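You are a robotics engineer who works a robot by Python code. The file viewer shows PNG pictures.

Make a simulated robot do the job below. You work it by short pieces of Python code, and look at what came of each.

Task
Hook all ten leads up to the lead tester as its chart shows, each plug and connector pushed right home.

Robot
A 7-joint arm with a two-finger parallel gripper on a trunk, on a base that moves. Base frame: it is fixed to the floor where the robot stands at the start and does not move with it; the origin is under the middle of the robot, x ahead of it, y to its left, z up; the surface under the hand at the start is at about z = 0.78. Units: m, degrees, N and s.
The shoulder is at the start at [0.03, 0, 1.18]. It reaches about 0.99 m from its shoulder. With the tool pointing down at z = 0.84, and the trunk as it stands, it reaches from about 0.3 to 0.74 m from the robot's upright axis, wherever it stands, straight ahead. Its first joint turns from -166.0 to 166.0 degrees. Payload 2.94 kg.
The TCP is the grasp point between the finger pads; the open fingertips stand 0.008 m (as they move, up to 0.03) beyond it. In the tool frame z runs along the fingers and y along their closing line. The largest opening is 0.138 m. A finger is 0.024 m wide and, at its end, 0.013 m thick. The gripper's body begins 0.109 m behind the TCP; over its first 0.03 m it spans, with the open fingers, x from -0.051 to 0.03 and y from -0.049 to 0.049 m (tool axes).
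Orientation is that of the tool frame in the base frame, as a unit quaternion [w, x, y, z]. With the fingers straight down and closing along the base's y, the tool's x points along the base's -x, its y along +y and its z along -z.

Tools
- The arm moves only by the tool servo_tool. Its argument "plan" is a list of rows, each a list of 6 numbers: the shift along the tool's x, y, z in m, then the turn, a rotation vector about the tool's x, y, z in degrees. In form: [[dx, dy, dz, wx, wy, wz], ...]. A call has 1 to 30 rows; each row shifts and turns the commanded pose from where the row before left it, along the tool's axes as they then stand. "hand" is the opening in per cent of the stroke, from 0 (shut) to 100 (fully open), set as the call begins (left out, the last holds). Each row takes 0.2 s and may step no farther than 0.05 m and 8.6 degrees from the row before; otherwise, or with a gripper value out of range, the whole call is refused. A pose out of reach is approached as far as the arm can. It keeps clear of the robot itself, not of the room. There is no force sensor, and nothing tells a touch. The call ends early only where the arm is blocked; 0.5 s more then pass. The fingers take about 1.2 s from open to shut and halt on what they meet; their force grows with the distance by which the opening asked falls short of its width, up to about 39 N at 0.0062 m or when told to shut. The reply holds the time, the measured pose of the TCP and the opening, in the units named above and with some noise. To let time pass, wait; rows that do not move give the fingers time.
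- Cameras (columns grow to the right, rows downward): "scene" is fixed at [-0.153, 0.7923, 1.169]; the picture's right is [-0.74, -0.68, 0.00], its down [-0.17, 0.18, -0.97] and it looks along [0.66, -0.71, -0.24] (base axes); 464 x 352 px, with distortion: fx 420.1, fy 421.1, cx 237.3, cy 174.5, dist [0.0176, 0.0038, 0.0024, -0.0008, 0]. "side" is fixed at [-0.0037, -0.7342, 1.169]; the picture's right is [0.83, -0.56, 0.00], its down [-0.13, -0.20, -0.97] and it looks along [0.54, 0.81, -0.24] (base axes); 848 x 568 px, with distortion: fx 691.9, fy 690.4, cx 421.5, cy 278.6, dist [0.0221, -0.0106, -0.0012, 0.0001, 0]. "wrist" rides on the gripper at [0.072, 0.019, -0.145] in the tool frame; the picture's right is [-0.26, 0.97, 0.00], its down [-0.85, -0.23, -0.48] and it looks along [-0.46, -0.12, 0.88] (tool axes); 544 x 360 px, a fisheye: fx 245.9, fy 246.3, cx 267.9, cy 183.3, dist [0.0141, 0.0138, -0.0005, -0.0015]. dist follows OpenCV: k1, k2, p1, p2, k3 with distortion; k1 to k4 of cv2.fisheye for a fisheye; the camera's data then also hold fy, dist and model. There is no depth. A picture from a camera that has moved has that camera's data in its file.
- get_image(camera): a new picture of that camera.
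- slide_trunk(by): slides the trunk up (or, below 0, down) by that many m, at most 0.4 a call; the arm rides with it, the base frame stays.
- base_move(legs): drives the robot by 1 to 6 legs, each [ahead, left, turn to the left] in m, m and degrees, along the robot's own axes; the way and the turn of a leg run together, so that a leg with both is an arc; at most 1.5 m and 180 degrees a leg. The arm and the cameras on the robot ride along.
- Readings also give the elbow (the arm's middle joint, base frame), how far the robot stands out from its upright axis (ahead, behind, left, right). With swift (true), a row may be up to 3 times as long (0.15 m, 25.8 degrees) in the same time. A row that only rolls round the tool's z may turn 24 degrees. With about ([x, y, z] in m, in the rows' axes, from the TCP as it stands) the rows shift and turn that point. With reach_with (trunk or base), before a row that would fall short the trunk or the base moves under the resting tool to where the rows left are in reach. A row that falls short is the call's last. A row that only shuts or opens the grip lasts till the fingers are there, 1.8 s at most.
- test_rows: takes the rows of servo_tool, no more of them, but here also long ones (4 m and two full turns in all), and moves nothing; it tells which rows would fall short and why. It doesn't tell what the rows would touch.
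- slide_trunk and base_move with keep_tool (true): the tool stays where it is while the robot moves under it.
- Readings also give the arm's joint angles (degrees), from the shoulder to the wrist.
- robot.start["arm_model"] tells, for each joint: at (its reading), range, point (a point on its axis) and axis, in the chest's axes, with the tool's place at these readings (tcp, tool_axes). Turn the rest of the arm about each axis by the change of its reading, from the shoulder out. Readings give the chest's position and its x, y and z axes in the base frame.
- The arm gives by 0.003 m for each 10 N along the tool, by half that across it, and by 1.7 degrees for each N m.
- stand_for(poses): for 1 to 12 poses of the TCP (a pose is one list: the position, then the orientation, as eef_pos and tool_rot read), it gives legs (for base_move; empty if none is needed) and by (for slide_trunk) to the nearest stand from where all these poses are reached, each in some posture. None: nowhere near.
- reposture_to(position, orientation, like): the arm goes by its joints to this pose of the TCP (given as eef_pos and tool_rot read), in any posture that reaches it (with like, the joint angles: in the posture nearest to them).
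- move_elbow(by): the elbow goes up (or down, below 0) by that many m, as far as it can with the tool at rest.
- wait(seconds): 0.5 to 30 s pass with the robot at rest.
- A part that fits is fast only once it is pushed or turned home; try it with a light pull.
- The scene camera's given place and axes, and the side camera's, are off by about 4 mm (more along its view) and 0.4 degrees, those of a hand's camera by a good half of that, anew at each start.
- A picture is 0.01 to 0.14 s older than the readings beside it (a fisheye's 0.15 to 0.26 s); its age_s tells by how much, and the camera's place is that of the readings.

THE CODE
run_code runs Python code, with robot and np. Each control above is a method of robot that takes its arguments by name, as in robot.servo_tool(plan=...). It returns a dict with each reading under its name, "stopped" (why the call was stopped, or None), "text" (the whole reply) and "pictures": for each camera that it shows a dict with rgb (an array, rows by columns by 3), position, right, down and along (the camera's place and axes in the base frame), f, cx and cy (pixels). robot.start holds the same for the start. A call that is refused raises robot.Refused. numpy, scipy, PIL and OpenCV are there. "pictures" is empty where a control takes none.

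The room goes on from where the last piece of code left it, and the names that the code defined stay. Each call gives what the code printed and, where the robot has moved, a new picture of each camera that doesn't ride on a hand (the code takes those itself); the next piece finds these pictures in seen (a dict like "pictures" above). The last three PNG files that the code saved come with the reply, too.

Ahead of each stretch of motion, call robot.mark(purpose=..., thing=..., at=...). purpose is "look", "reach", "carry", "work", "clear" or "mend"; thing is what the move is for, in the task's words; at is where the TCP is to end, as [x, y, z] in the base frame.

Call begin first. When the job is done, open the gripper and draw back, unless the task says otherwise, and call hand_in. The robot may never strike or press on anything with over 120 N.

Request:
begin()

```text
The code runs in /workdir/runs/start0.
t: 0.0
eef_pos: [0.4074, 0.1445, 1.1756]
tool_rot: [0.001, 0.0, 1.0, 0.0]
opening: 0.1381
joint angles: [-33.8, 4.8, -13.8, 105.2, 1.2, 70.1, 19.7]
elbow: [0.0862, 0.0287, 1.5352]
trunk travel left (down, up): [-0.4, 0.054]
robot x, y, heading: [-0.001, -0.0006, 0.0]
stands out: [0.459, 0.283, 0.283, 0.283]
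chest position: [-0.0003, -0.0001, 1.179]
chest axes: [[1.0, 0.0, 0.0], [0.0, 1.0, 0.0], [0.0, 0.0, 1.0]]
at 0 s; pictures: scene, side
```

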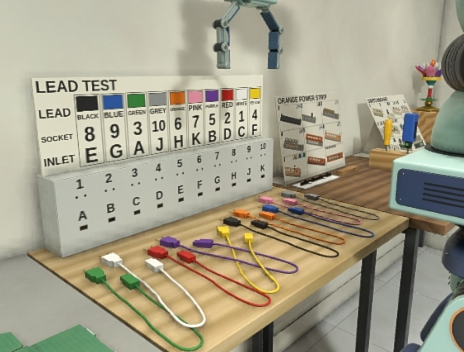

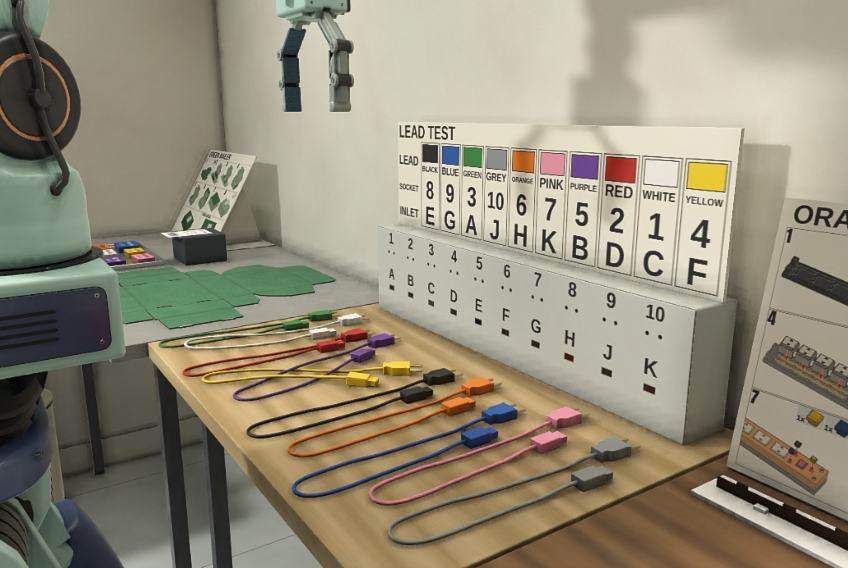

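```python
import cv2, json
from PIL import Image
print(robot.start.keys())
print({k:v for k,v in robot.start.items() if k not in ('pictures','text')})
for c,p in robot.start['pictures'].items():
    print(c,{k:v for k,v in p.items() if k!='rgb'})
r=robot.get_image(camera='wrist')
print(r.keys())
p=r['pictures']['wrist']
print({k:v for k,v in p.items() if k!='rgb'})
def save(name,a,s=1):
    if s!=1: a=cv2.resize(a,None,fx=s,fy=s,interpolation=cv2.INTER_CUBIC)
    Image.fromarray(a).save(name)
save('w.png',p['rgb'],2)
save('side.png',robot.start['pictures']['side']['rgb'],2)
save('scene.png',robot.start['pictures']['scene']['rgb'],3)
```

```text
dict_keys(['stopped', 'text', 't', 'eef_pos', 'tool_rot', 'opening', 'joint angles', 'elbow', 'trunk travel left (down, up)', 'robot x, y, heading', 'stands out', 'chest position', 'chest axes', 'pictures', 'arm_model'])
{'stopped': None, 't': 0.0, 'eef_pos': [0.4074, 0.1445, 1.1756], 'tool_rot': [0.001, 0.0, 1.0, 0.0], 'opening': 0.1381, 'joint angles': [-33.8, 4.8, -13.8, 105.2, 1.2, 70.1, 19.7], 'elbow': [0.0862, 0.0287, 1.5352], 'trunk travel left (down, up)': [-0.4, 0.054], 'robot x, y, heading': [-0.001, -0.0006, 0.0], 'stands out': [0.459, 0.283, 0.283, 0.283], 'chest position': [-0.0003, -0.0001, 1.179], 'chest axes': [[1.0, 0.0, 0.0], [0.0, 1.0, 0.0], [0.0, 0.0, 1.0]], 'arm_model': {'at': [-33.78, 4.82, -13.75, 105.21, 1.23, 70.11, 19.66], 'range': [[-164.0, 164.0], [-84.0, 118.0], [-147.0, 147.0], [2.0, 147.0], [-164.0, 164.0], [-115.0, 115.0], [-172.0, 172.0]], 'point': [[0.03, 0.0, -0.14], [0.03, 0.0, 0.0], [0.0376, 0.0051, 0.1076], [0.0872, 0.0285, 0.3559], [0.1971, 0.0685, 0.35], [0.4078, 0.1438, 0.269], [0.4078, 0.1438, 0.199]], 'axis': [[0.0, 0.0, -1.0], [-0.5561, 0.8311, 0.0], [0.0699, 0.0467, 0.9965], [-0.3432,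 0.939, -0.02], [0.8855, 0.3164, -0.3402], [-0.3364, 0.9417, 0.0001], [0.0, 0.0001, -1.0]], 'slides': [False, False, False, False, False, False, False], 'tcp': [0.4078, 0.1439, -0.003], 'tool_axes': [[-1.0, 0.0001, 0.0], [0.0001, 1.0, 0.0001], [0.0, 0.0001, -1.0]]}}
scene {'position': array([-0.153 ,  0.7923,  1.169 ]), 'right': array([-0.7357, -0.6773,  0.    ]), 'down': array([-0.1653,  0.1796, -0.9698]), 'along': array([ 0.6568, -0.7135, -0.2441]), 'f': 420.1, 'cx': 237.3, 'cy': 174.5, 'fy': 421.1, 'dist': array([ 0.0176,  0.0038,  0.0024, -0.0008,  0.    ]), 'model': 'radial', 'age_s': 0.095}
wrist {'position': array([0.3361, 0.1637, 1.3208]), 'right': array([2.624e-01, 9.650e-01, 5.000e-04]), 'down': array([ 0.8489, -0.2311,  0.4755]), 'along': array([ 0.459 , -0.1244, -0.8797]), 'f': 245.9, 'cx': 267.9, 'cy': 183.3, 'fy': 246.3, 'dist': array([ 0.0141,  0.0138, -0.0005, -0.0015]), 'model': 'fisheye', 'age_s': 0.213}
side {'position': array([-0.0037, -0.7342,  1.169 ]), 'right': array([ 0.8313, -0.5559,  0.    ]), 'down': array([-0.1316, -0.1969, -0.9716]), 'along': array([ 0.5401,  0.8076, -0.2368]), 'f': 691.9, 'cx': 421.5, 'cy': 278.6, 'fy': 690.4, 'dist': array([ 0.0221, -0.0106, -0.0012,  0.0001,  0.    ]), 'model': 'radial', 'age_s': 0.104}
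dict_keys(['stopped', 'text', 'taken', 'pictures'])
{'position': array([0.3361, 0.1637, 1.3208]), 'right': array([2.624e-01, 9.650e-01, 5.000e-04]), 'down': array([ 0.8489, -0.2311,  0.4755]), 'along': array([ 0.459 , -0.1244, -0.8797]), 'f': 245.9, 'cx': 267.9, 'cy': 183.3, 'fy': 246.3, 'dist': array([ 0.0141,  0.0138, -0.0005, -0.0015]), 'model': 'fisheye', 'age_s': 0.213}
at 0 s; pictures: w.png, side.png, scene.png
```

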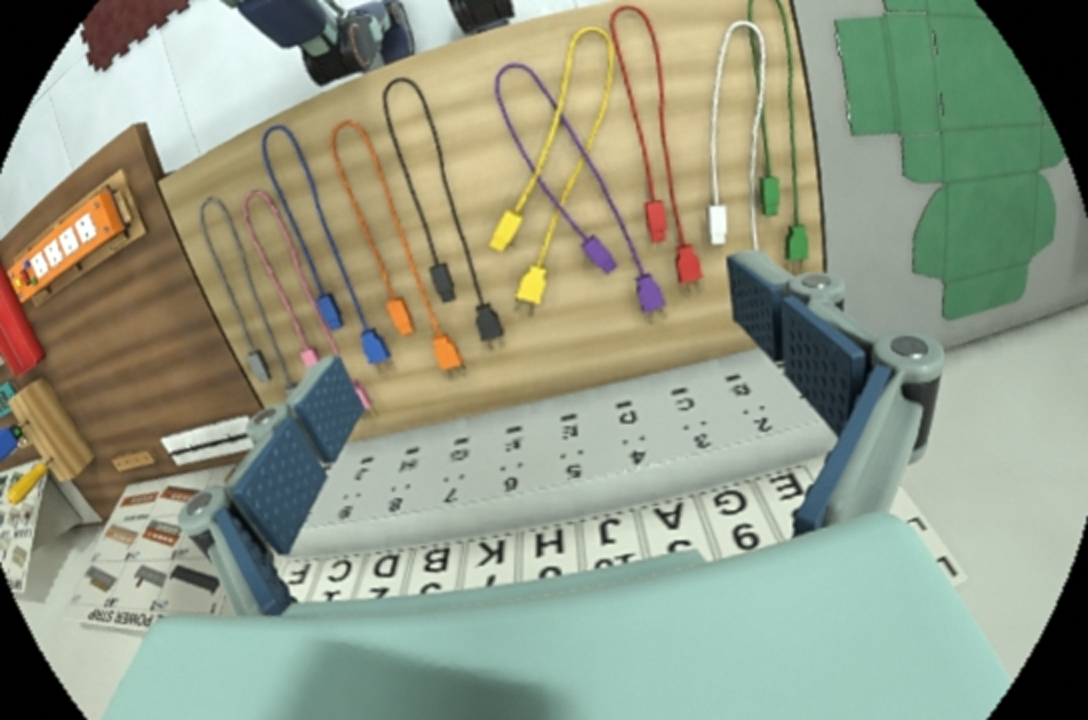

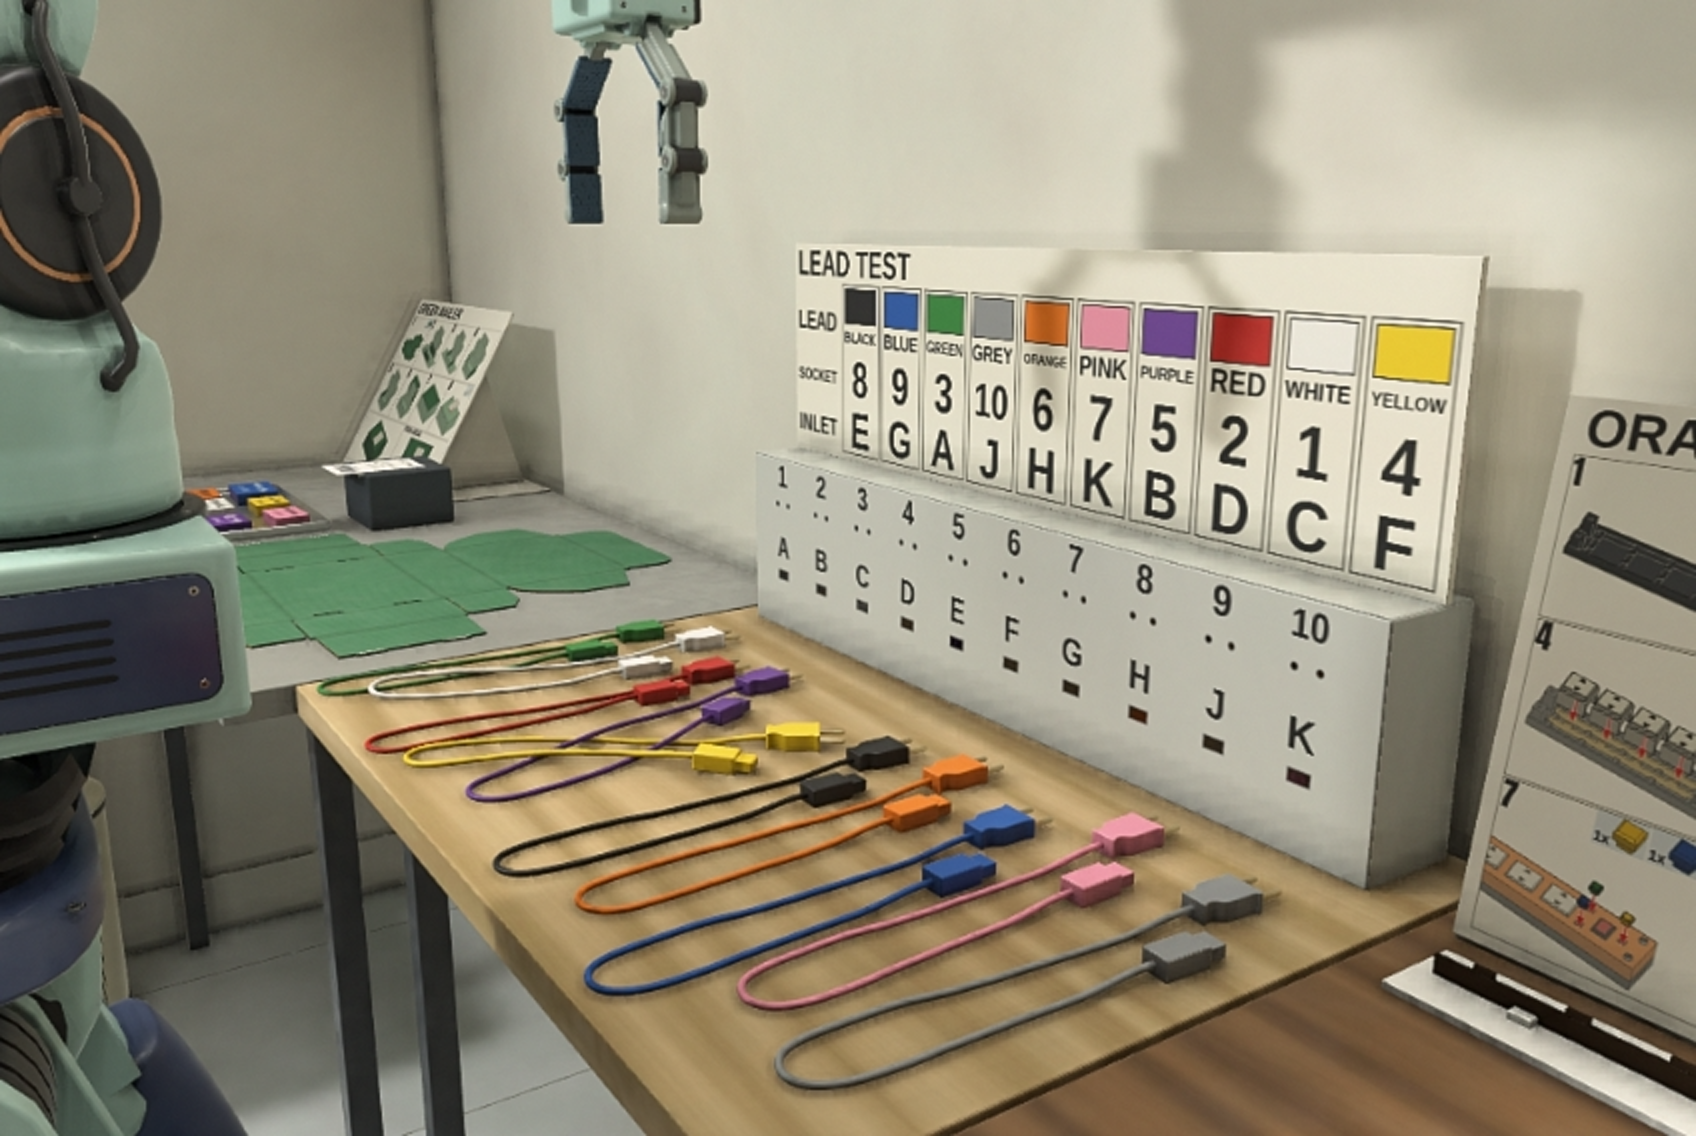

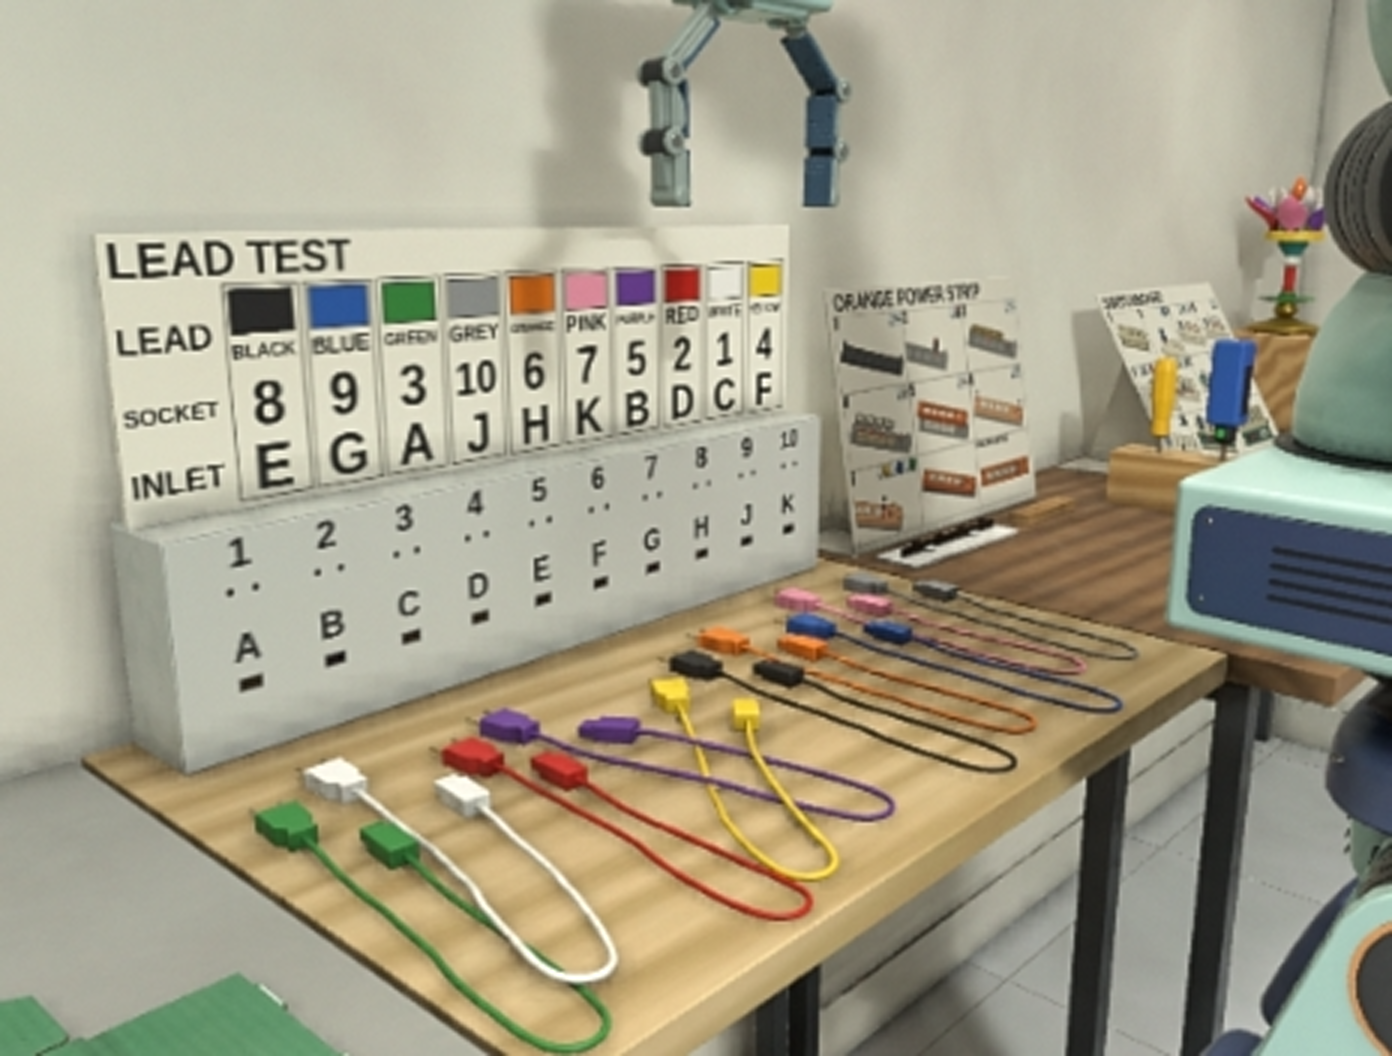

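```python
from scipy.spatial.transform import Rotation as Rot
from scipy.optimize import least_squares
def getavg(cam,n=6):
    acc=None
    for i in range(n):
        p=robot.get_image(camera=cam)['pictures'][cam]
        acc=p['rgb'].astype(np.float32) if acc is None else acc+p['rgb']
    p=dict(p); p['rgb']=np.clip(acc/n+.5,0,255).astype(np.uint8); p['f32']=acc/n
    return p
def camR(p):
    R=np.array([p['right'],p['down'],p['along']],float)
    u,s,vt=np.linalg.svd(R); return u@vt
def proj(p,X):
    X=np.atleast_2d(np.array(X,float))
    Y=(X-p['position'])@camR(p).T
    d=p['dist']
    if p['model']=='fisheye':
        r=np.hypot(Y[:,0],Y[:,1]); th=np.arctan2(r,Y[:,2])
        td=th*(1+d[0]*th**2+d[1]*th**4+d[2]*th**6+d[3]*th**8)
        x=Y[:,0]/np.maximum(r,1e-12)*td; y=Y[:,1]/np.maximum(r,1e-12)*td
    else:
        a=Y[:,0]/Y[:,2]; b=Y[:,1]/Y[:,2]; r2=a*a+b*b
        k=1+d[0]*r2+d[1]*r2**2+d[4]*r2**3
        x=a*k+2*d[2]*a*b+d[3]*(r2+2*a*a); y=b*k+d[2]*(r2+2*b*b)+2*d[3]*a*b
    return np.stack([p['f']*x+p['cx'],p['fy']*y+p['cy']],1)
def ray(p,uv):
    uv=np.atleast_2d(np.array(uv,float))
    x=(uv[:,0]-p['cx'])/p['f']; y=(uv[:,1]-p['cy'])/p['fy']; d=p['dist']
    if p['model']=='fisheye':
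        td=np.hypot(x,y); th=td.copy()
        for i in range(20):
            th=td/(1+d[0]*th**2+d[1]*th**4+d[2]*th**6+d[3]*th**8)
        s=np.sin(th)/np.maximum(td,1e-12)
        v=np.stack([x*s,y*s,np.cos(th)],1)
    else:
        a,b=x.copy(),y.copy()
        for i in range(20):
            r2=a*a+b*b; k=1+d[0]*r2+d[1]*r2**2+d[4]*r2**3
            a,b=(x-2*d[2]*a*b-d[3]*(r2+2*a*a))/k,(y-d[2]*(r2+2*b*b)-2*d[3]*a*b)/k
        v=np.stack([a,b,np.ones_like(a)],1); v/=np.linalg.norm(v,axis=1)[:,None]
    return v@camR(p)
def onz(p,uv,z):
    v=ray(p,uv); t=(z-p['position'][2])/v[:,2]
    return p['position']+v*t[:,None]
def tri(obs):
    A=np.zeros((3,3));b=np.zeros(3)
    for p,uv in obs:
        v=ray(p,uv)[0]; M=np.eye(3)-np.outer(v,v); A+=M; b+=M@p['position']
    X=np.linalg.solve(A,b)
    return X,[np.round(proj(p,X)[0]-uv,2) for p,uv in obs]
def crop(p,x0,y0,x1,y1,s,name,grid=10,pts=None):
    a=p['rgb'][y0:y1,x0:x1]
    a=cv2.resize(a,None,fx=s,fy=s,interpolation=cv2.INTER_CUBIC).copy()
    if grid:
        for x in range((x0//grid+1)*grid,x1,grid):
            X=int((x-x0+.5)*s); cv2.line(a,(X,0),(X,8),(255,0,0),1); cv2.putText(a,str(x),(X-12,20),0,0.35,(255,0,0),1)
        for y in range((y0//grid+1)*grid,y1,grid):
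            Y=int((y-y0+.5)*s); cv2.line(a,(0,Y),(8,Y),(255,0,0),1); cv2.putText(a,str(y),(10,Y+4),0,0.35,(255,0,0),1)
    if pts is not None:
        for u,v in pts:
            cv2.circle(a,(int((u-x0+.5)*s),int((v-y0+.5)*s)),2,(255,0,255),-1)
    if name: Image.fromarray(a).save(name)
    return a
np.set_printoptions(precision=4,suppress=True,linewidth=150)
S0=getavg('side',10); C0=getavg('scene',10); W0=getavg('wrist',10)
crop(S0,370,215,750,450,4,'a.png',20)
crop(C0,25,140,285,270,6,'b.png',20)
crop(W0,90,0,430,290,4,'c.png',20)
print(robot.get_image(camera='wrist')['text'])
```

```text
taken
at 0 s; pictures: a.png, b.png, c.png
```

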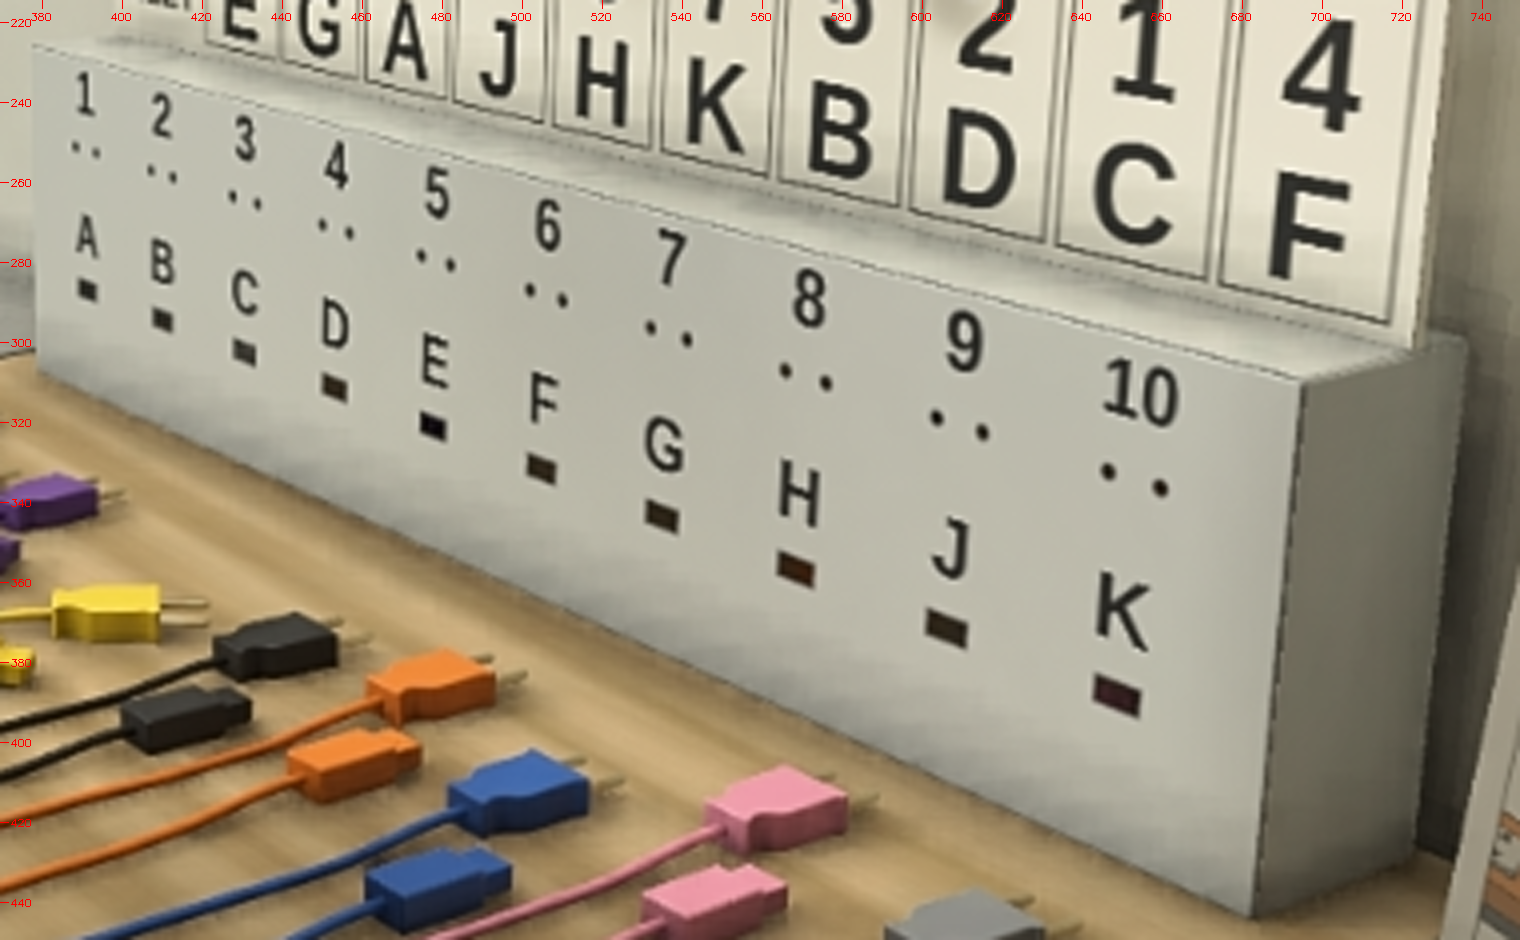

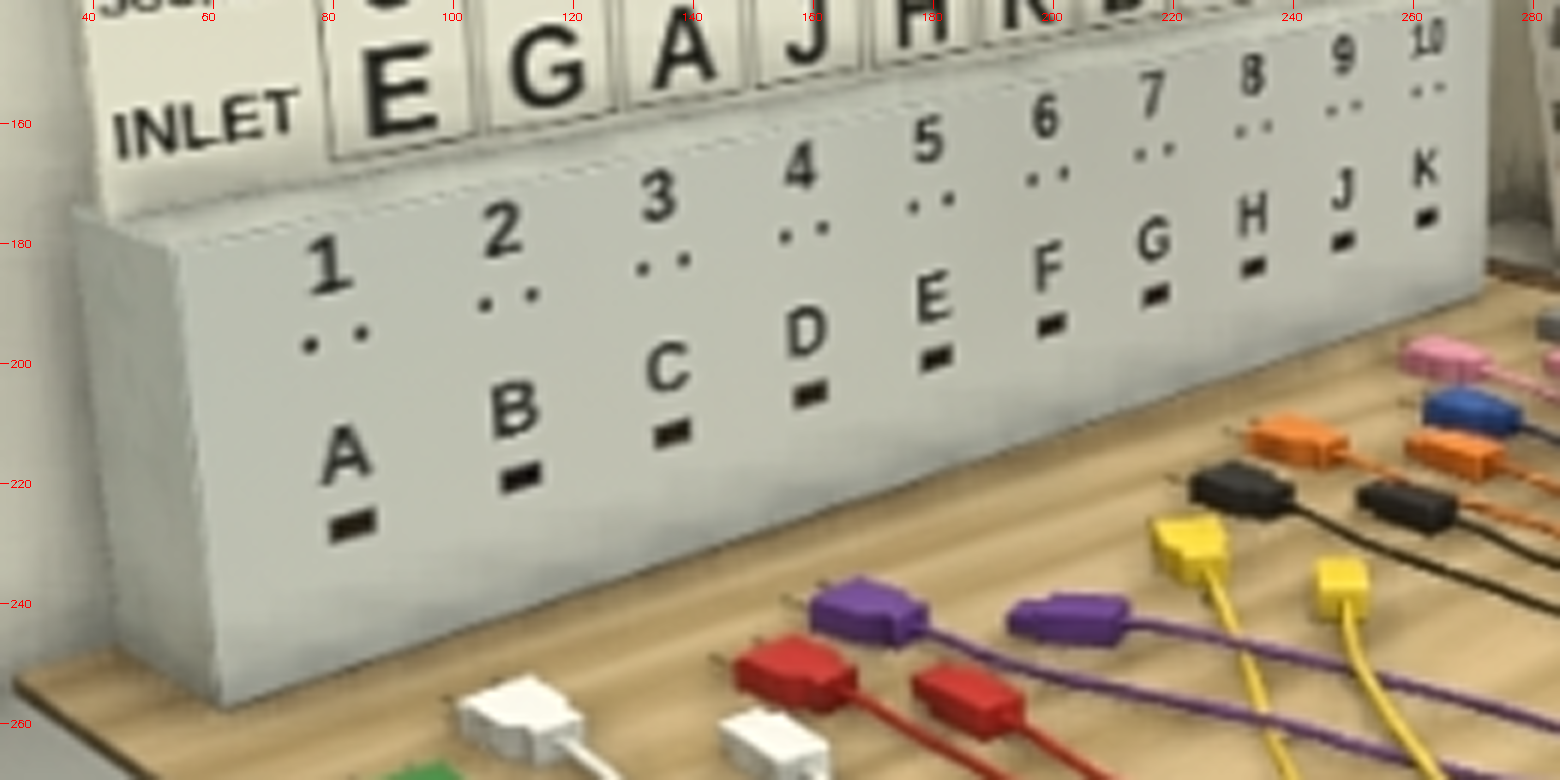

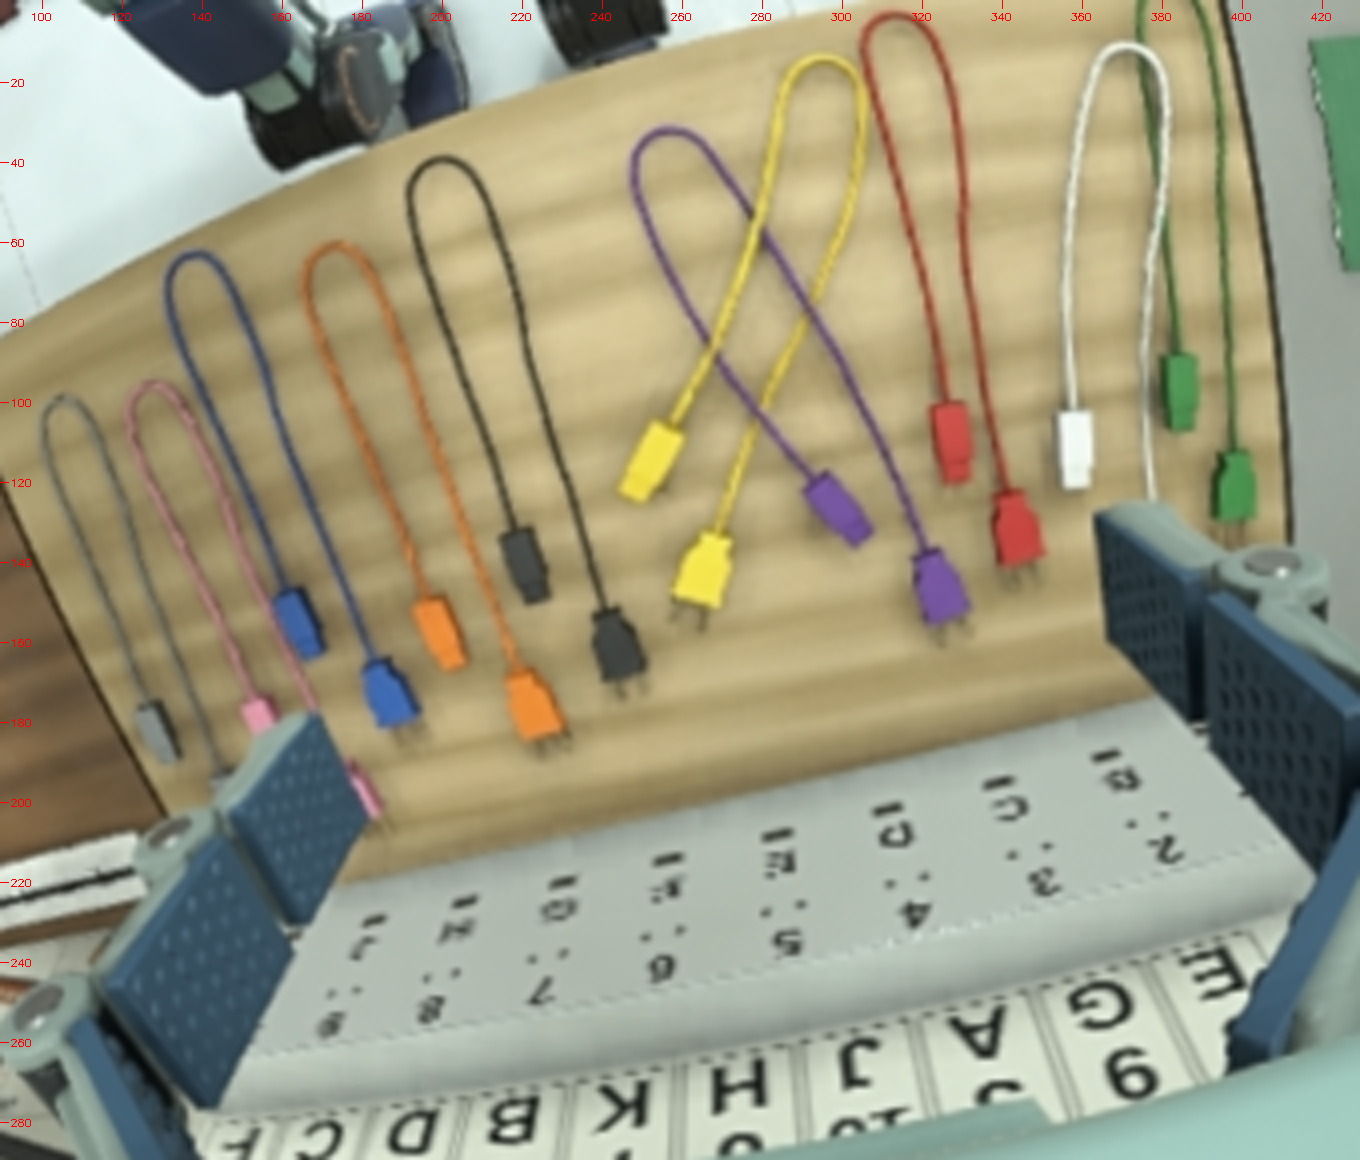

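```python
def gray(p): 
    a=p.get('f32',p['rgb']).astype(np.float32); return a.mean(2)
def blob(p,uv,r=3,it=3):
    g=gray(p); u,v=uv
    for k in range(it):
        x0,y0=int(round(u)),int(round(v))
        R=int(np.ceil(r))+1
        w=g[y0-R:y0+R+1,x0-R:x0+R+1]
        yy,xx=np.mgrid[y0-R:y0+R+1,x0-R:x0+R+1]
        dd=np.hypot(xx-u,yy-v)
        bg=np.percentile(w,70)
        m=np.clip(bg-w-0.12*(bg-w.min()),0,None)*np.clip(r+.5-dd,0,1)
        u,v=(m*xx).sum()/m.sum(),(m*yy).sum()/m.sum()
    return np.array([u,v])
def fromcrop(L,x0,y0,s): return [np.array([x0+(x+.5)/s-.5,y0+(y+.5)/s-.5]) for x,y in L]
sH=fromcrop([(75,146),(97,153),(151,169),(173,177),(232,195),(257,204),(322,223),(349,233),(421,255),(450,265),(529,289),(562,300),(650,327),(686,339),(785,370),(825,382),(936,417),(982,432),(1107,471),(1160,487)],370,215,4)
sI=fromcrop([(87,290),(162,320),(244,352),(334,387),(432,426),(541,469),(661,516),(795,569),(946,628),(1117,695)],370,215,4)
cH=fromcrop([(310,345),(361,333),(485,304),(531,294),(642,268),(684,260),(785,236),(822,228),(913,207),(948,199),(1032,180),(1063,173),(1140,155),(1168,149),(1240,132),(1266,127),(1331,111),(1355,106),(1417,92),(1439,87)],25,140,6)
cI=fromcrop([(352,525),(520,477),(672,433),(810,393),(936,358),(1051,324),(1155,294),(1253,266),(1342,241),(1426,217)],25,140,6)
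wH={2:(1162,815),3:(1132,824),4:(1046,846),5:(1012,855),6:(923,876),7:(890,884),8:(800,904),9:(766,912),10:(680,930),11:(646,937),12:(563,954),13:(532,959),14:(455,973),15:(427,977),16:(356,991),17:(331,994)}
wI={1:(1105,756),2:(998,782),3:(887,809),4:(777,834),5:(668,859),6:(562,881),7:(464,902),8:(373,920)}
sH=[blob(S0,u,2.3) for u in sH]; sI=[blob(S0,u,4.5+i*0.4) for i,u in enumerate(sI)]
cH=[blob(C0,u,2.5-i*0.04) for i,u in enumerate(cH)]; cI=[blob(C0,u,5.5-i*.25) for i,u in enumerate(cI)]
wH={k:blob(W0,fromcrop([v],90,0,4)[0],2.5) for k,v in wH.items()}
wI={k:blob(W0,fromcrop([v],90,0,4)[0],4) for k,v in wI.items()}
for i in range(20):
    o=[(S0,sH[i]),(C0,cH[i])]
    X,e=tri(o); s=''
    if i in wH: s=tri(o+[(W0,wH[i])])
    print(i,X,e,s)
for i in range(10):
    o=[(S0,sI[i]),(C0,cI[i])]
    X,e=tri(o); s=''
    if i in wI: s=tri(o+[(W0,wI[i])])
    print(i,X,e,s)
```

```text
0 [0.6749 0.3952 0.9043] [array([ 0.16, -0.62]), array([0.16, 0.57])] 
1 [0.6748 0.3762 0.9043] [array([ 0.16, -0.65]), array([0.16, 0.58])] 
2 [0.6748 0.3272 0.9044] [array([ 0.16, -0.64]), array([0.15, 0.53])] (array([0.6716, 0.328 , 0.9037]), [array([-1.52, -0.14]), array([0.6 , 1.19]), array([0.01, 2.  ])])
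3 [0.6743 0.3082 0.9044] [array([ 0.15, -0.6 ]), array([0.14, 0.49])] (array([0.6713, 0.3088, 0.9037]), [array([-1.38, -0.08]), array([0.63, 1.11]), array([0.11, 1.89])])
4 [0.6743 0.2594 0.9045] [array([ 0.16, -0.62]), array([0.13, 0.47])] (array([0.6714, 0.2598, 0.9037]), [array([-1.32, -0.02]), array([0.68, 1.06]), array([0.2 , 1.89])])
5 [0.6745 0.2403 0.9044] [array([ 0.15, -0.57]), array([0.12, 0.42])] (array([0.6716, 0.2404, 0.9036]), [array([-1.21,  0.08]), array([0.79, 0.99]), array([0.37, 1.86])])
6 [0.6742 0.1913 0.9044] [array([ 0.15, -0.57]), array([0.11, 0.39])] (array([0.6715, 0.1912, 0.9036]), [array([-1.12,  0.12]), array([0.81, 0.91]), array([0.44, 1.79])])
7 [0.6743 0.1723 0.9045] [array([ 0.16, -0.61]), array([0.11, 0.41])] (array([0.6715, 0.1723, 0.9036]), [array([-1.18,  0.12]), array([0.83, 0.94]), array([0.44, 1.87])])
8 [0.6744 0.1238 0.9044] [array([ 0.14, -0.55]), array([0.1 , 0.34])] (array([0.6715, 0.1233, 0.9036]), [array([-1.07,  0.27]), array([0.98, 0.82]), array([0.68, 1.85])])
9 [0.6742 0.1046 0.9045] [array([ 0.15, -0.57]), array([0.1 , 0.35])] (array([0.6714, 0.1039, 0.9037]), [array([-0.95,  0.23]), array([0.99, 0.78]), array([0.71, 1.73])])
10 [0.6741 0.0556 0.9046] [array([ 0.14, -0.53]), array([0.08, 0.31])] (array([0.6712, 0.0551, 0.9037]), [array([-1.1 ,  0.31]), array([0.95, 0.74]), array([0.65, 1.81])])
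11 [0.6741 0.0367 0.9045] [array([ 0.15, -0.56]), array([0.09, 0.31])] (array([0.6713, 0.0357, 0.9038]), [array([-0.88,  0.28]), array([1.05, 0.67]), array([0.82, 1.66])])
12 [ 0.6741 -0.0121  0.9046] [array([ 0.15, -0.54]), array([0.08, 0.28])] (array([ 0.6712, -0.0131,  0.904 ]), [array([-0.95,  0.35]), array([1.07, 0.62]), array([0.84, 1.69])])
13 [ 0.6741 -0.0311  0.9045] [array([ 0.14, -0.5 ]), array([0.07, 0.26])] (array([ 0.6711, -0.0322,  0.9039]), [array([-0.92,  0.38]), array([1.09, 0.57]), array([0.88, 1.64])])
14 [ 0.6738 -0.0804  0.9047] [array([ 0.15, -0.56]), array([0.07, 0.26])] (array([ 0.6707, -0.0812,  0.9041]), [array([-1.01,  0.35]), array([1.03, 0.57]), array([0.77, 1.63])])
15 [ 0.6739 -0.0991  0.9047] [array([ 0.14, -0.51]), array([0.07, 0.24])] (array([ 0.6708, -0.1002,  0.9042]), [array([-0.91,  0.38]), array([1.09, 0.49]), array([0.87, 1.55])])
16 [ 0.6742 -0.1477  0.9047] [array([ 0.14, -0.52]), array([0.06, 0.22])] (array([ 0.6708, -0.149 ,  0.9043]), [array([-0.94,  0.42]), array([1.18, 0.44]), array([0.97, 1.56])])
17 [ 0.6742 -0.1667  0.9047] [array([ 0.16, -0.57]), array([0.07, 0.24])] (array([ 0.6707, -0.1679,  0.9043]), [array([-1.02,  0.41]), array([1.16, 0.47]), array([0.92, 1.58])])
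18 [ 0.6743 -0.2156  0.9046] [array([ 0.13, -0.47]), array([0.05, 0.18])] 
19 [ 0.6743 -0.2346  0.9045] [array([ 0.1 , -0.36]), array([0.04, 0.14])] 
0 [0.6749 0.3858 0.8343] [array([ 0.18, -0.57]), array([0.17, 0.51])] 
1 [0.6748 0.318  0.8342] [array([ 0.18, -0.56]), array([0.15, 0.46])] (array([0.6714, 0.3185, 0.8336]), [array([-1.51, -0.06]), array([0.78, 1.11]), array([0.16, 1.91])])
2 [0.6747 0.25   0.8343] [array([ 0.19, -0.59]), array([0.15, 0.44])] (array([0.6714, 0.2502, 0.8337]), [array([-1.39,  0.01]), array([0.87, 1.04]), array([0.32, 1.88])])
3 [0.6746 0.1821 0.8343] [array([ 0.18, -0.57]), array([0.13, 0.39])] (array([0.6714, 0.1818, 0.8336]), [array([-1.27,  0.15]), array([1.  , 0.91]), array([0.52, 1.85])])
4 [0.6744 0.1139 0.8344] [array([ 0.17, -0.52]), array([0.11, 0.32])] (array([0.6713, 0.1139, 0.8337]), [array([-1.33,  0.22]), array([0.92, 0.81]), array([0.46, 1.82])])
5 [0.6741 0.0459 0.8346] [array([ 0.16, -0.51]), array([0.1 , 0.28])] (array([0.671 , 0.0457, 0.834 ]), [array([-1.3 ,  0.29]), array([0.94, 0.72]), array([0.52, 1.76])])
6 [ 0.6744 -0.0217  0.8345] [array([ 0.16, -0.5 ]), array([0.09, 0.26])] (array([ 0.6712, -0.0225,  0.834 ]), [array([-1.12,  0.37]), array([1.1 , 0.58]), array([0.76, 1.65])])
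7 [ 0.6742 -0.0896  0.8346] [array([ 0.16, -0.49]), array([0.08, 0.23])] (array([ 0.6707, -0.0905,  0.8342]), [array([-1.21,  0.44]), array([1.13, 0.52]), array([0.78, 1.65])])
8 [ 0.6743 -0.1575  0.8346] [array([ 0.15, -0.47]), array([0.07, 0.2 ])] (array([ 0.6707, -0.1584,  0.8343]), [array([-1.16,  0.47]), array([1.14, 0.42]), array([0.82, 1.52])])
9 [ 0.6743 -0.2255  0.8346] [array([ 0.14, -0.44]), array([0.06, 0.17])]
at 0 s; pictures: none, as the robot has not moved
```

```python
crop(S0,515,395,655,500,11,'a.png',10)
crop(S0,335,345,525,460,8,'b.png',10)
crop(S0,270,300,420,395,10,'c.png',10)
```

```text
at 0 s; pictures: a.png, b.png, c.png
```

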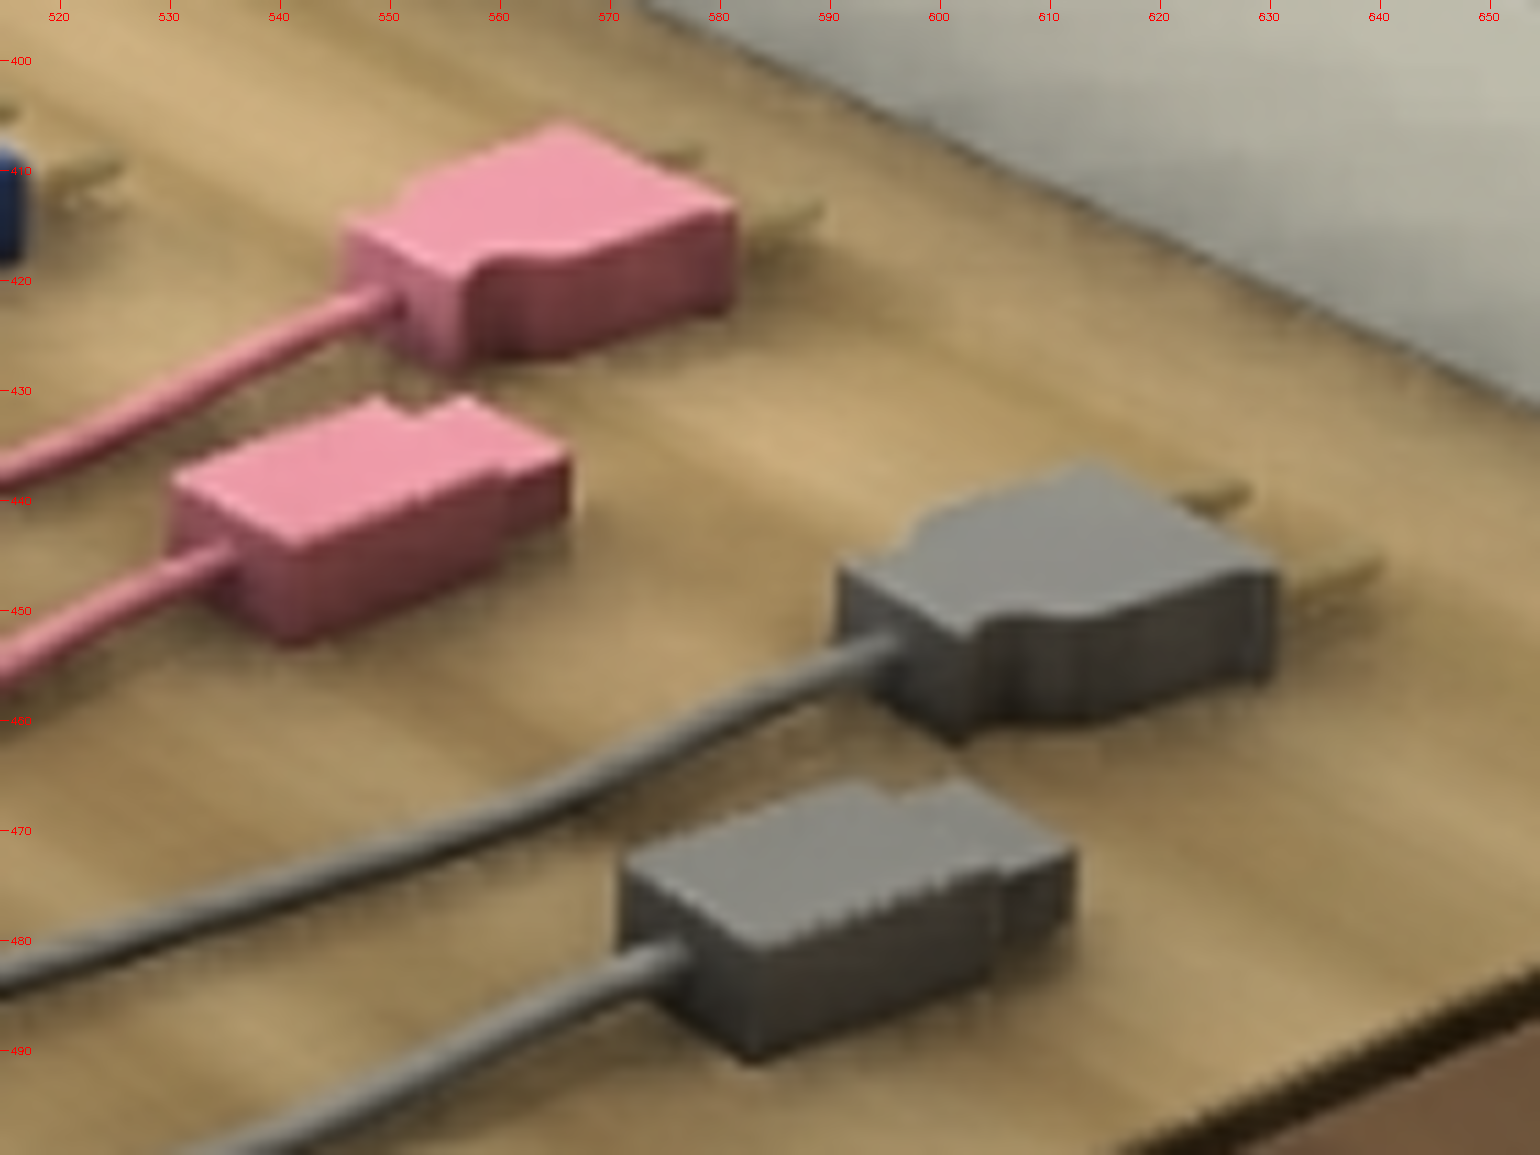

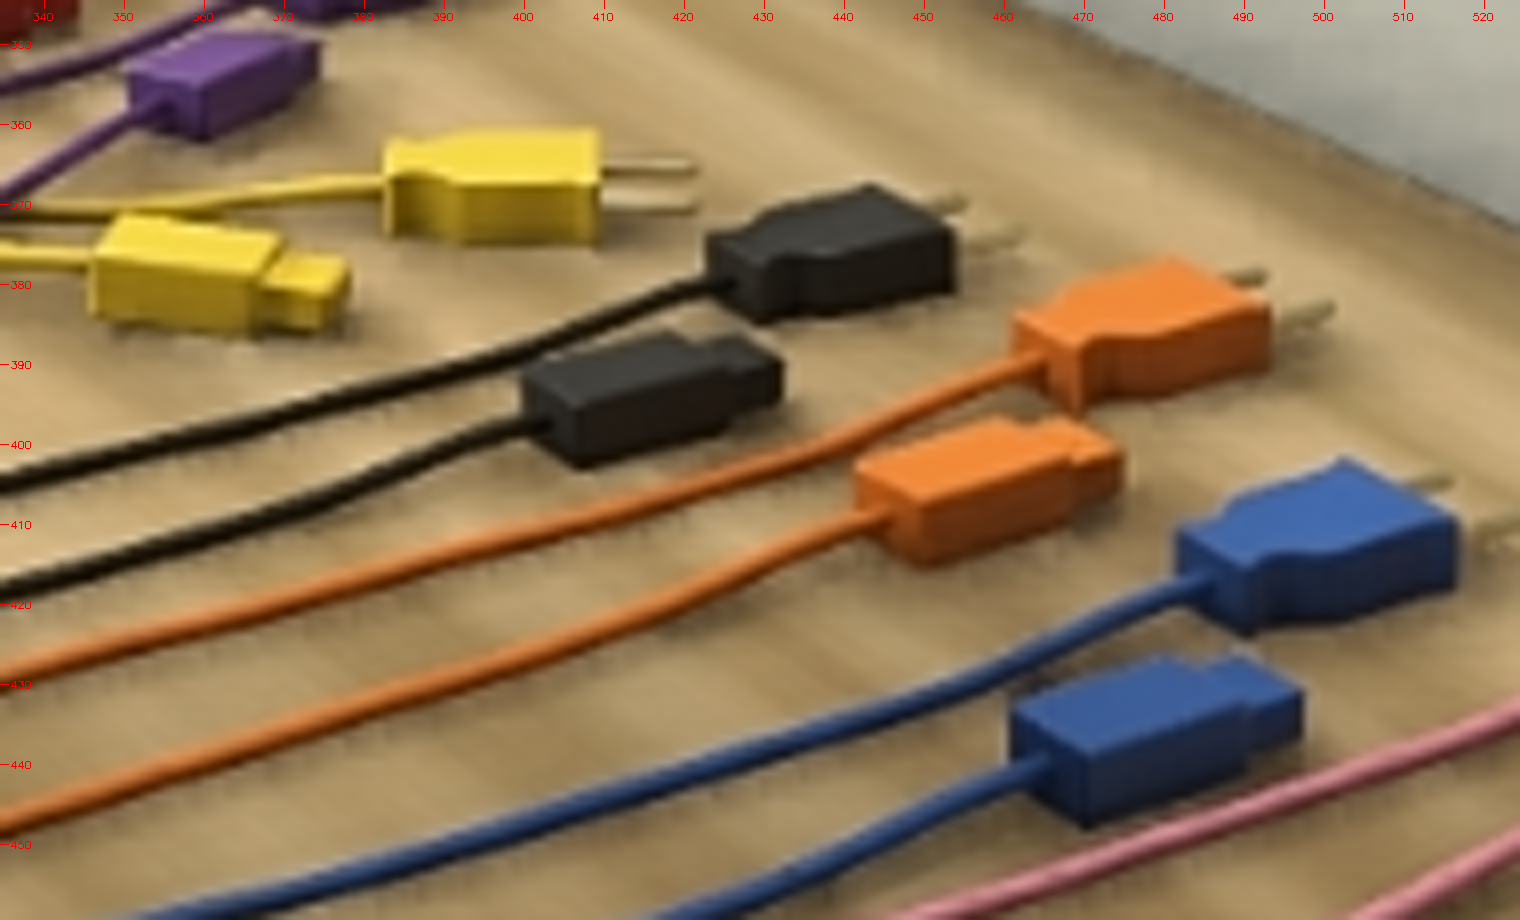

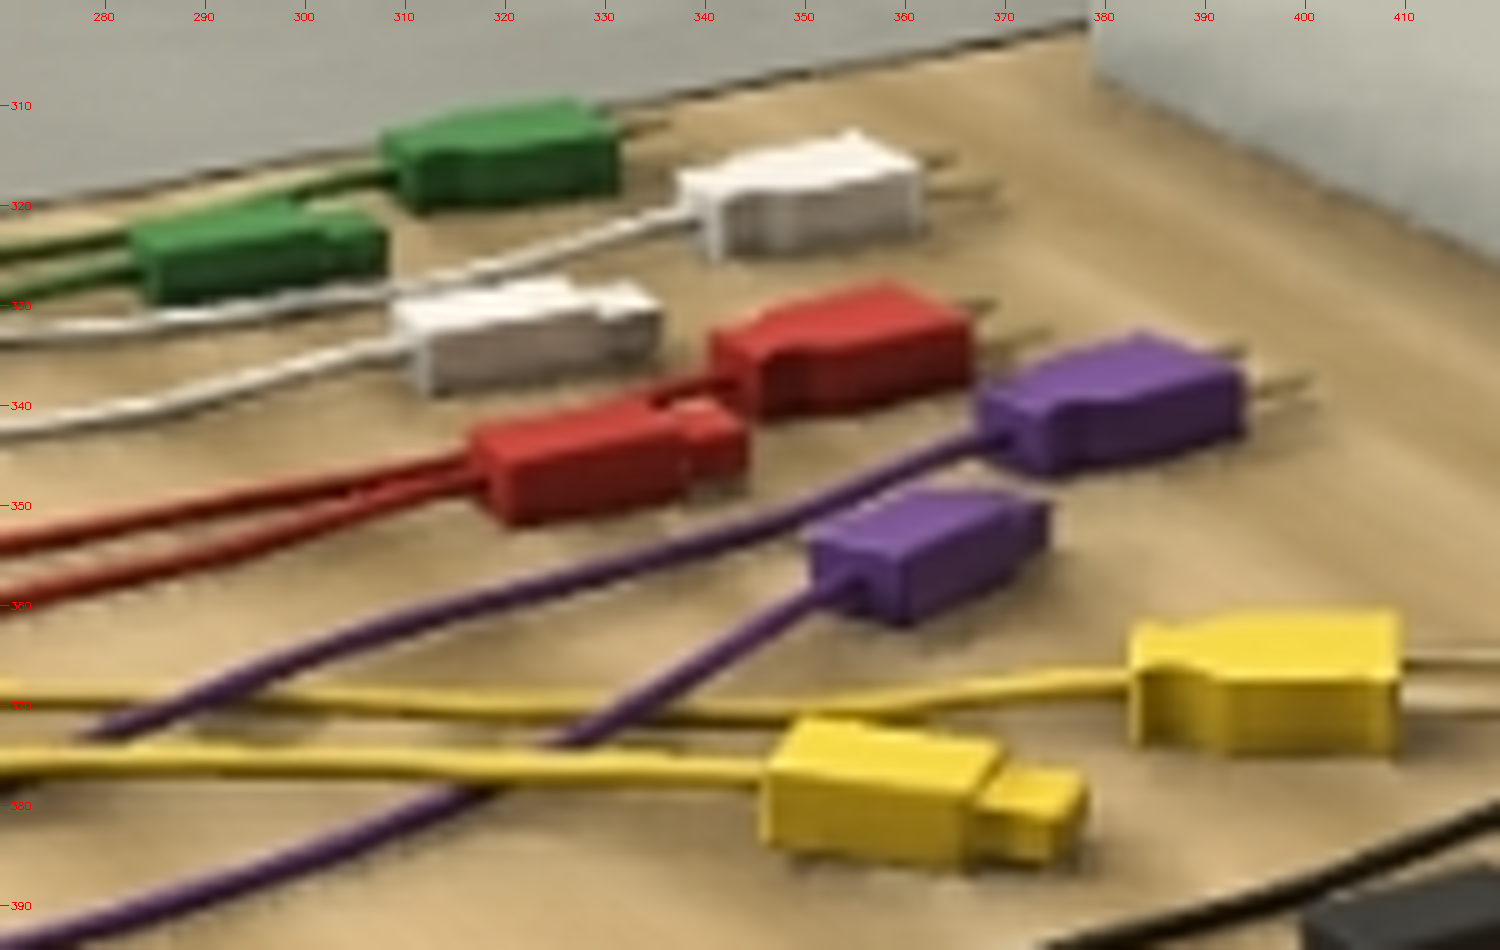

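```python
def onx(p,uv,x):
    v=ray(p,uv); t=(x-p['position'][0])/v[:,0]
    return p['position']+v*t[:,None]
def ony(p,uv,y):
    v=ray(p,uv); t=(y-p['position'][1])/v[:,1]
    return p['position']+v*t[:,None]
# tester corners
sc=fromcrop([(1253,917),(1305,381),(37,372),(33,45)],370,215,4)
cc=fromcrop([(1484,292),(1487,-10),(222,708),(177,252)],25,140,6)
print(onx(S0,sc,0.6743)); print(onx(C0,cc,0.6743))
print(ony(S0,fromcrop([(1412,862),(1467,340),(1413,348)],370,215,4),-0.2815))
print(ony(S0,[(742.5,128)],-0.27))
zt=0.780
g=fromcrop([(618,864),(758,953),(1000,872),(865,778),(756,1066),(1076,850),(962,777),(1074,912)],515,395,11)
for z in (0.794,0.795,0.796): print(z,onz(S0,g[:4],z))
print(onz(S0,g[4],0.78))
print(onz(S0,g[5:7],0.792))
g=fromcrop([(838,562),(960,635),(1280,570),(1095,458),(1100,620),(930,515),(960,745),(1272,680),(1382,567),(1250,490)],515,395,11)
print(onz(S0,g[:6],0.795)); print(onz(S0,g[6:8],0.78)); print(onz(S0,g[8:],0.7875))
print(onx(S0,fromcrop([(1095,675),(1141,694),(1139,717),(1093,699)],370,215,4),0.6743))
```

```text
[[ 0.6743 -0.2792  0.7821]
 [ 0.6743 -0.2792  0.9483]
 [ 0.6743  0.4351  0.7795]
 [ 0.6743  0.4341  0.9474]]
[[ 0.6743 -0.2767  0.7829]
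 [ 0.6743 -0.2739  0.9522]
 [ 0.6743  0.4396  0.7832]
 [ 0.6743  0.4384  0.9481]]
[[ 0.7498 -0.2815  0.7805]
 [ 0.7481 -0.2815  0.9495]
 [ 0.7211 -0.2815  0.9512]]
[[ 0.7406 -0.27    1.1484]]
0.794 [[ 0.4977 -0.2692  0.794 ]
 [ 0.4966 -0.2882  0.794 ]
 [ 0.5271 -0.2905  0.794 ]
 [ 0.53   -0.2707  0.794 ]]
0.795 [[ 0.4963 -0.2704  0.795 ]
 [ 0.4953 -0.2894  0.795 ]
 [ 0.5257 -0.2917  0.795 ]
 [ 0.5286 -0.272   0.795 ]]
0.796 [[ 0.495  -0.2716  0.796 ]
 [ 0.494  -0.2906  0.796 ]
 [ 0.5243 -0.2929  0.796 ]
 [ 0.5272 -0.2732  0.796 ]]
[[ 0.4998 -0.286   0.78  ]]
[[ 0.5394 -0.2893  0.792 ]
 [ 0.541  -0.2734  0.792 ]]
[[ 0.5604 -0.239   0.795 ]
 [ 0.5588 -0.2569  0.795 ]
 [ 0.5972 -0.2655  0.795 ]
 [ 0.6011 -0.2377  0.795 ]
 [ 0.5732 -0.2626  0.795 ]
 [ 0.5764 -0.237   0.795 ]]
[[ 0.5633 -0.2541  0.78  ]
 [ 0.6011 -0.2626  0.78  ]]
[[ 0.6188 -0.2616  0.7875]
 [ 0.6212 -0.2421  0.7875]]
[[ 0.6743 -0.2168  0.8378]
 [ 0.6743 -0.234   0.8374]
 [ 0.6743 -0.234   0.8299]
 [ 0.6743 -0.2167  0.8297]]
at 0 s; pictures: none, as the robot has not moved
```

```python
def ortho(p,z,x0=0.22,x1=0.70,y0=-0.34,y1=0.50,res=0.0006,name=None,grid=0.05):
    xs=np.arange(x1,x0,-res); ys=np.arange(y1,y0,-res)
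    XX,YY=np.meshgrid(xs,ys,indexing='ij')
    P=np.stack([XX.ravel(),YY.ravel(),np.full(XX.size,z)],1)
    uv=proj(p,P).astype(np.float32).reshape(len(xs),len(ys),2)
    a=cv2.remap(p['rgb'],uv[...,0],uv[...,1],cv2.INTER_CUBIC).copy()
    if grid:
        for x in np.arange(np.ceil(x0/grid)*grid,x1,grid):
            r=int((x1-x)/res); cv2.line(a,(0,r),(10,r),(255,0,0),1); cv2.putText(a,'%.2f'%x,(12,r+4),0,0.4,(255,0,0),1)
        for y in np.arange(np.ceil(y0/grid)*grid,y1,grid):
            c=int((y1-y)/res); cv2.line(a,(c,0),(c,10),(255,0,0),1); cv2.putText(a,'%.2f'%y,(c-15,22),0,0.4,(255,0,0),1)
    if name: Image.fromarray(a).save(name)
    return a
ortho(W0,0.79,name='a.png'); ortho(S0,0.79,name='b.png')
crop(S0,265,0,365,120,8,'c.png',10)
```

```text
at 0 s; pictures: a.png, b.png, c.png
```

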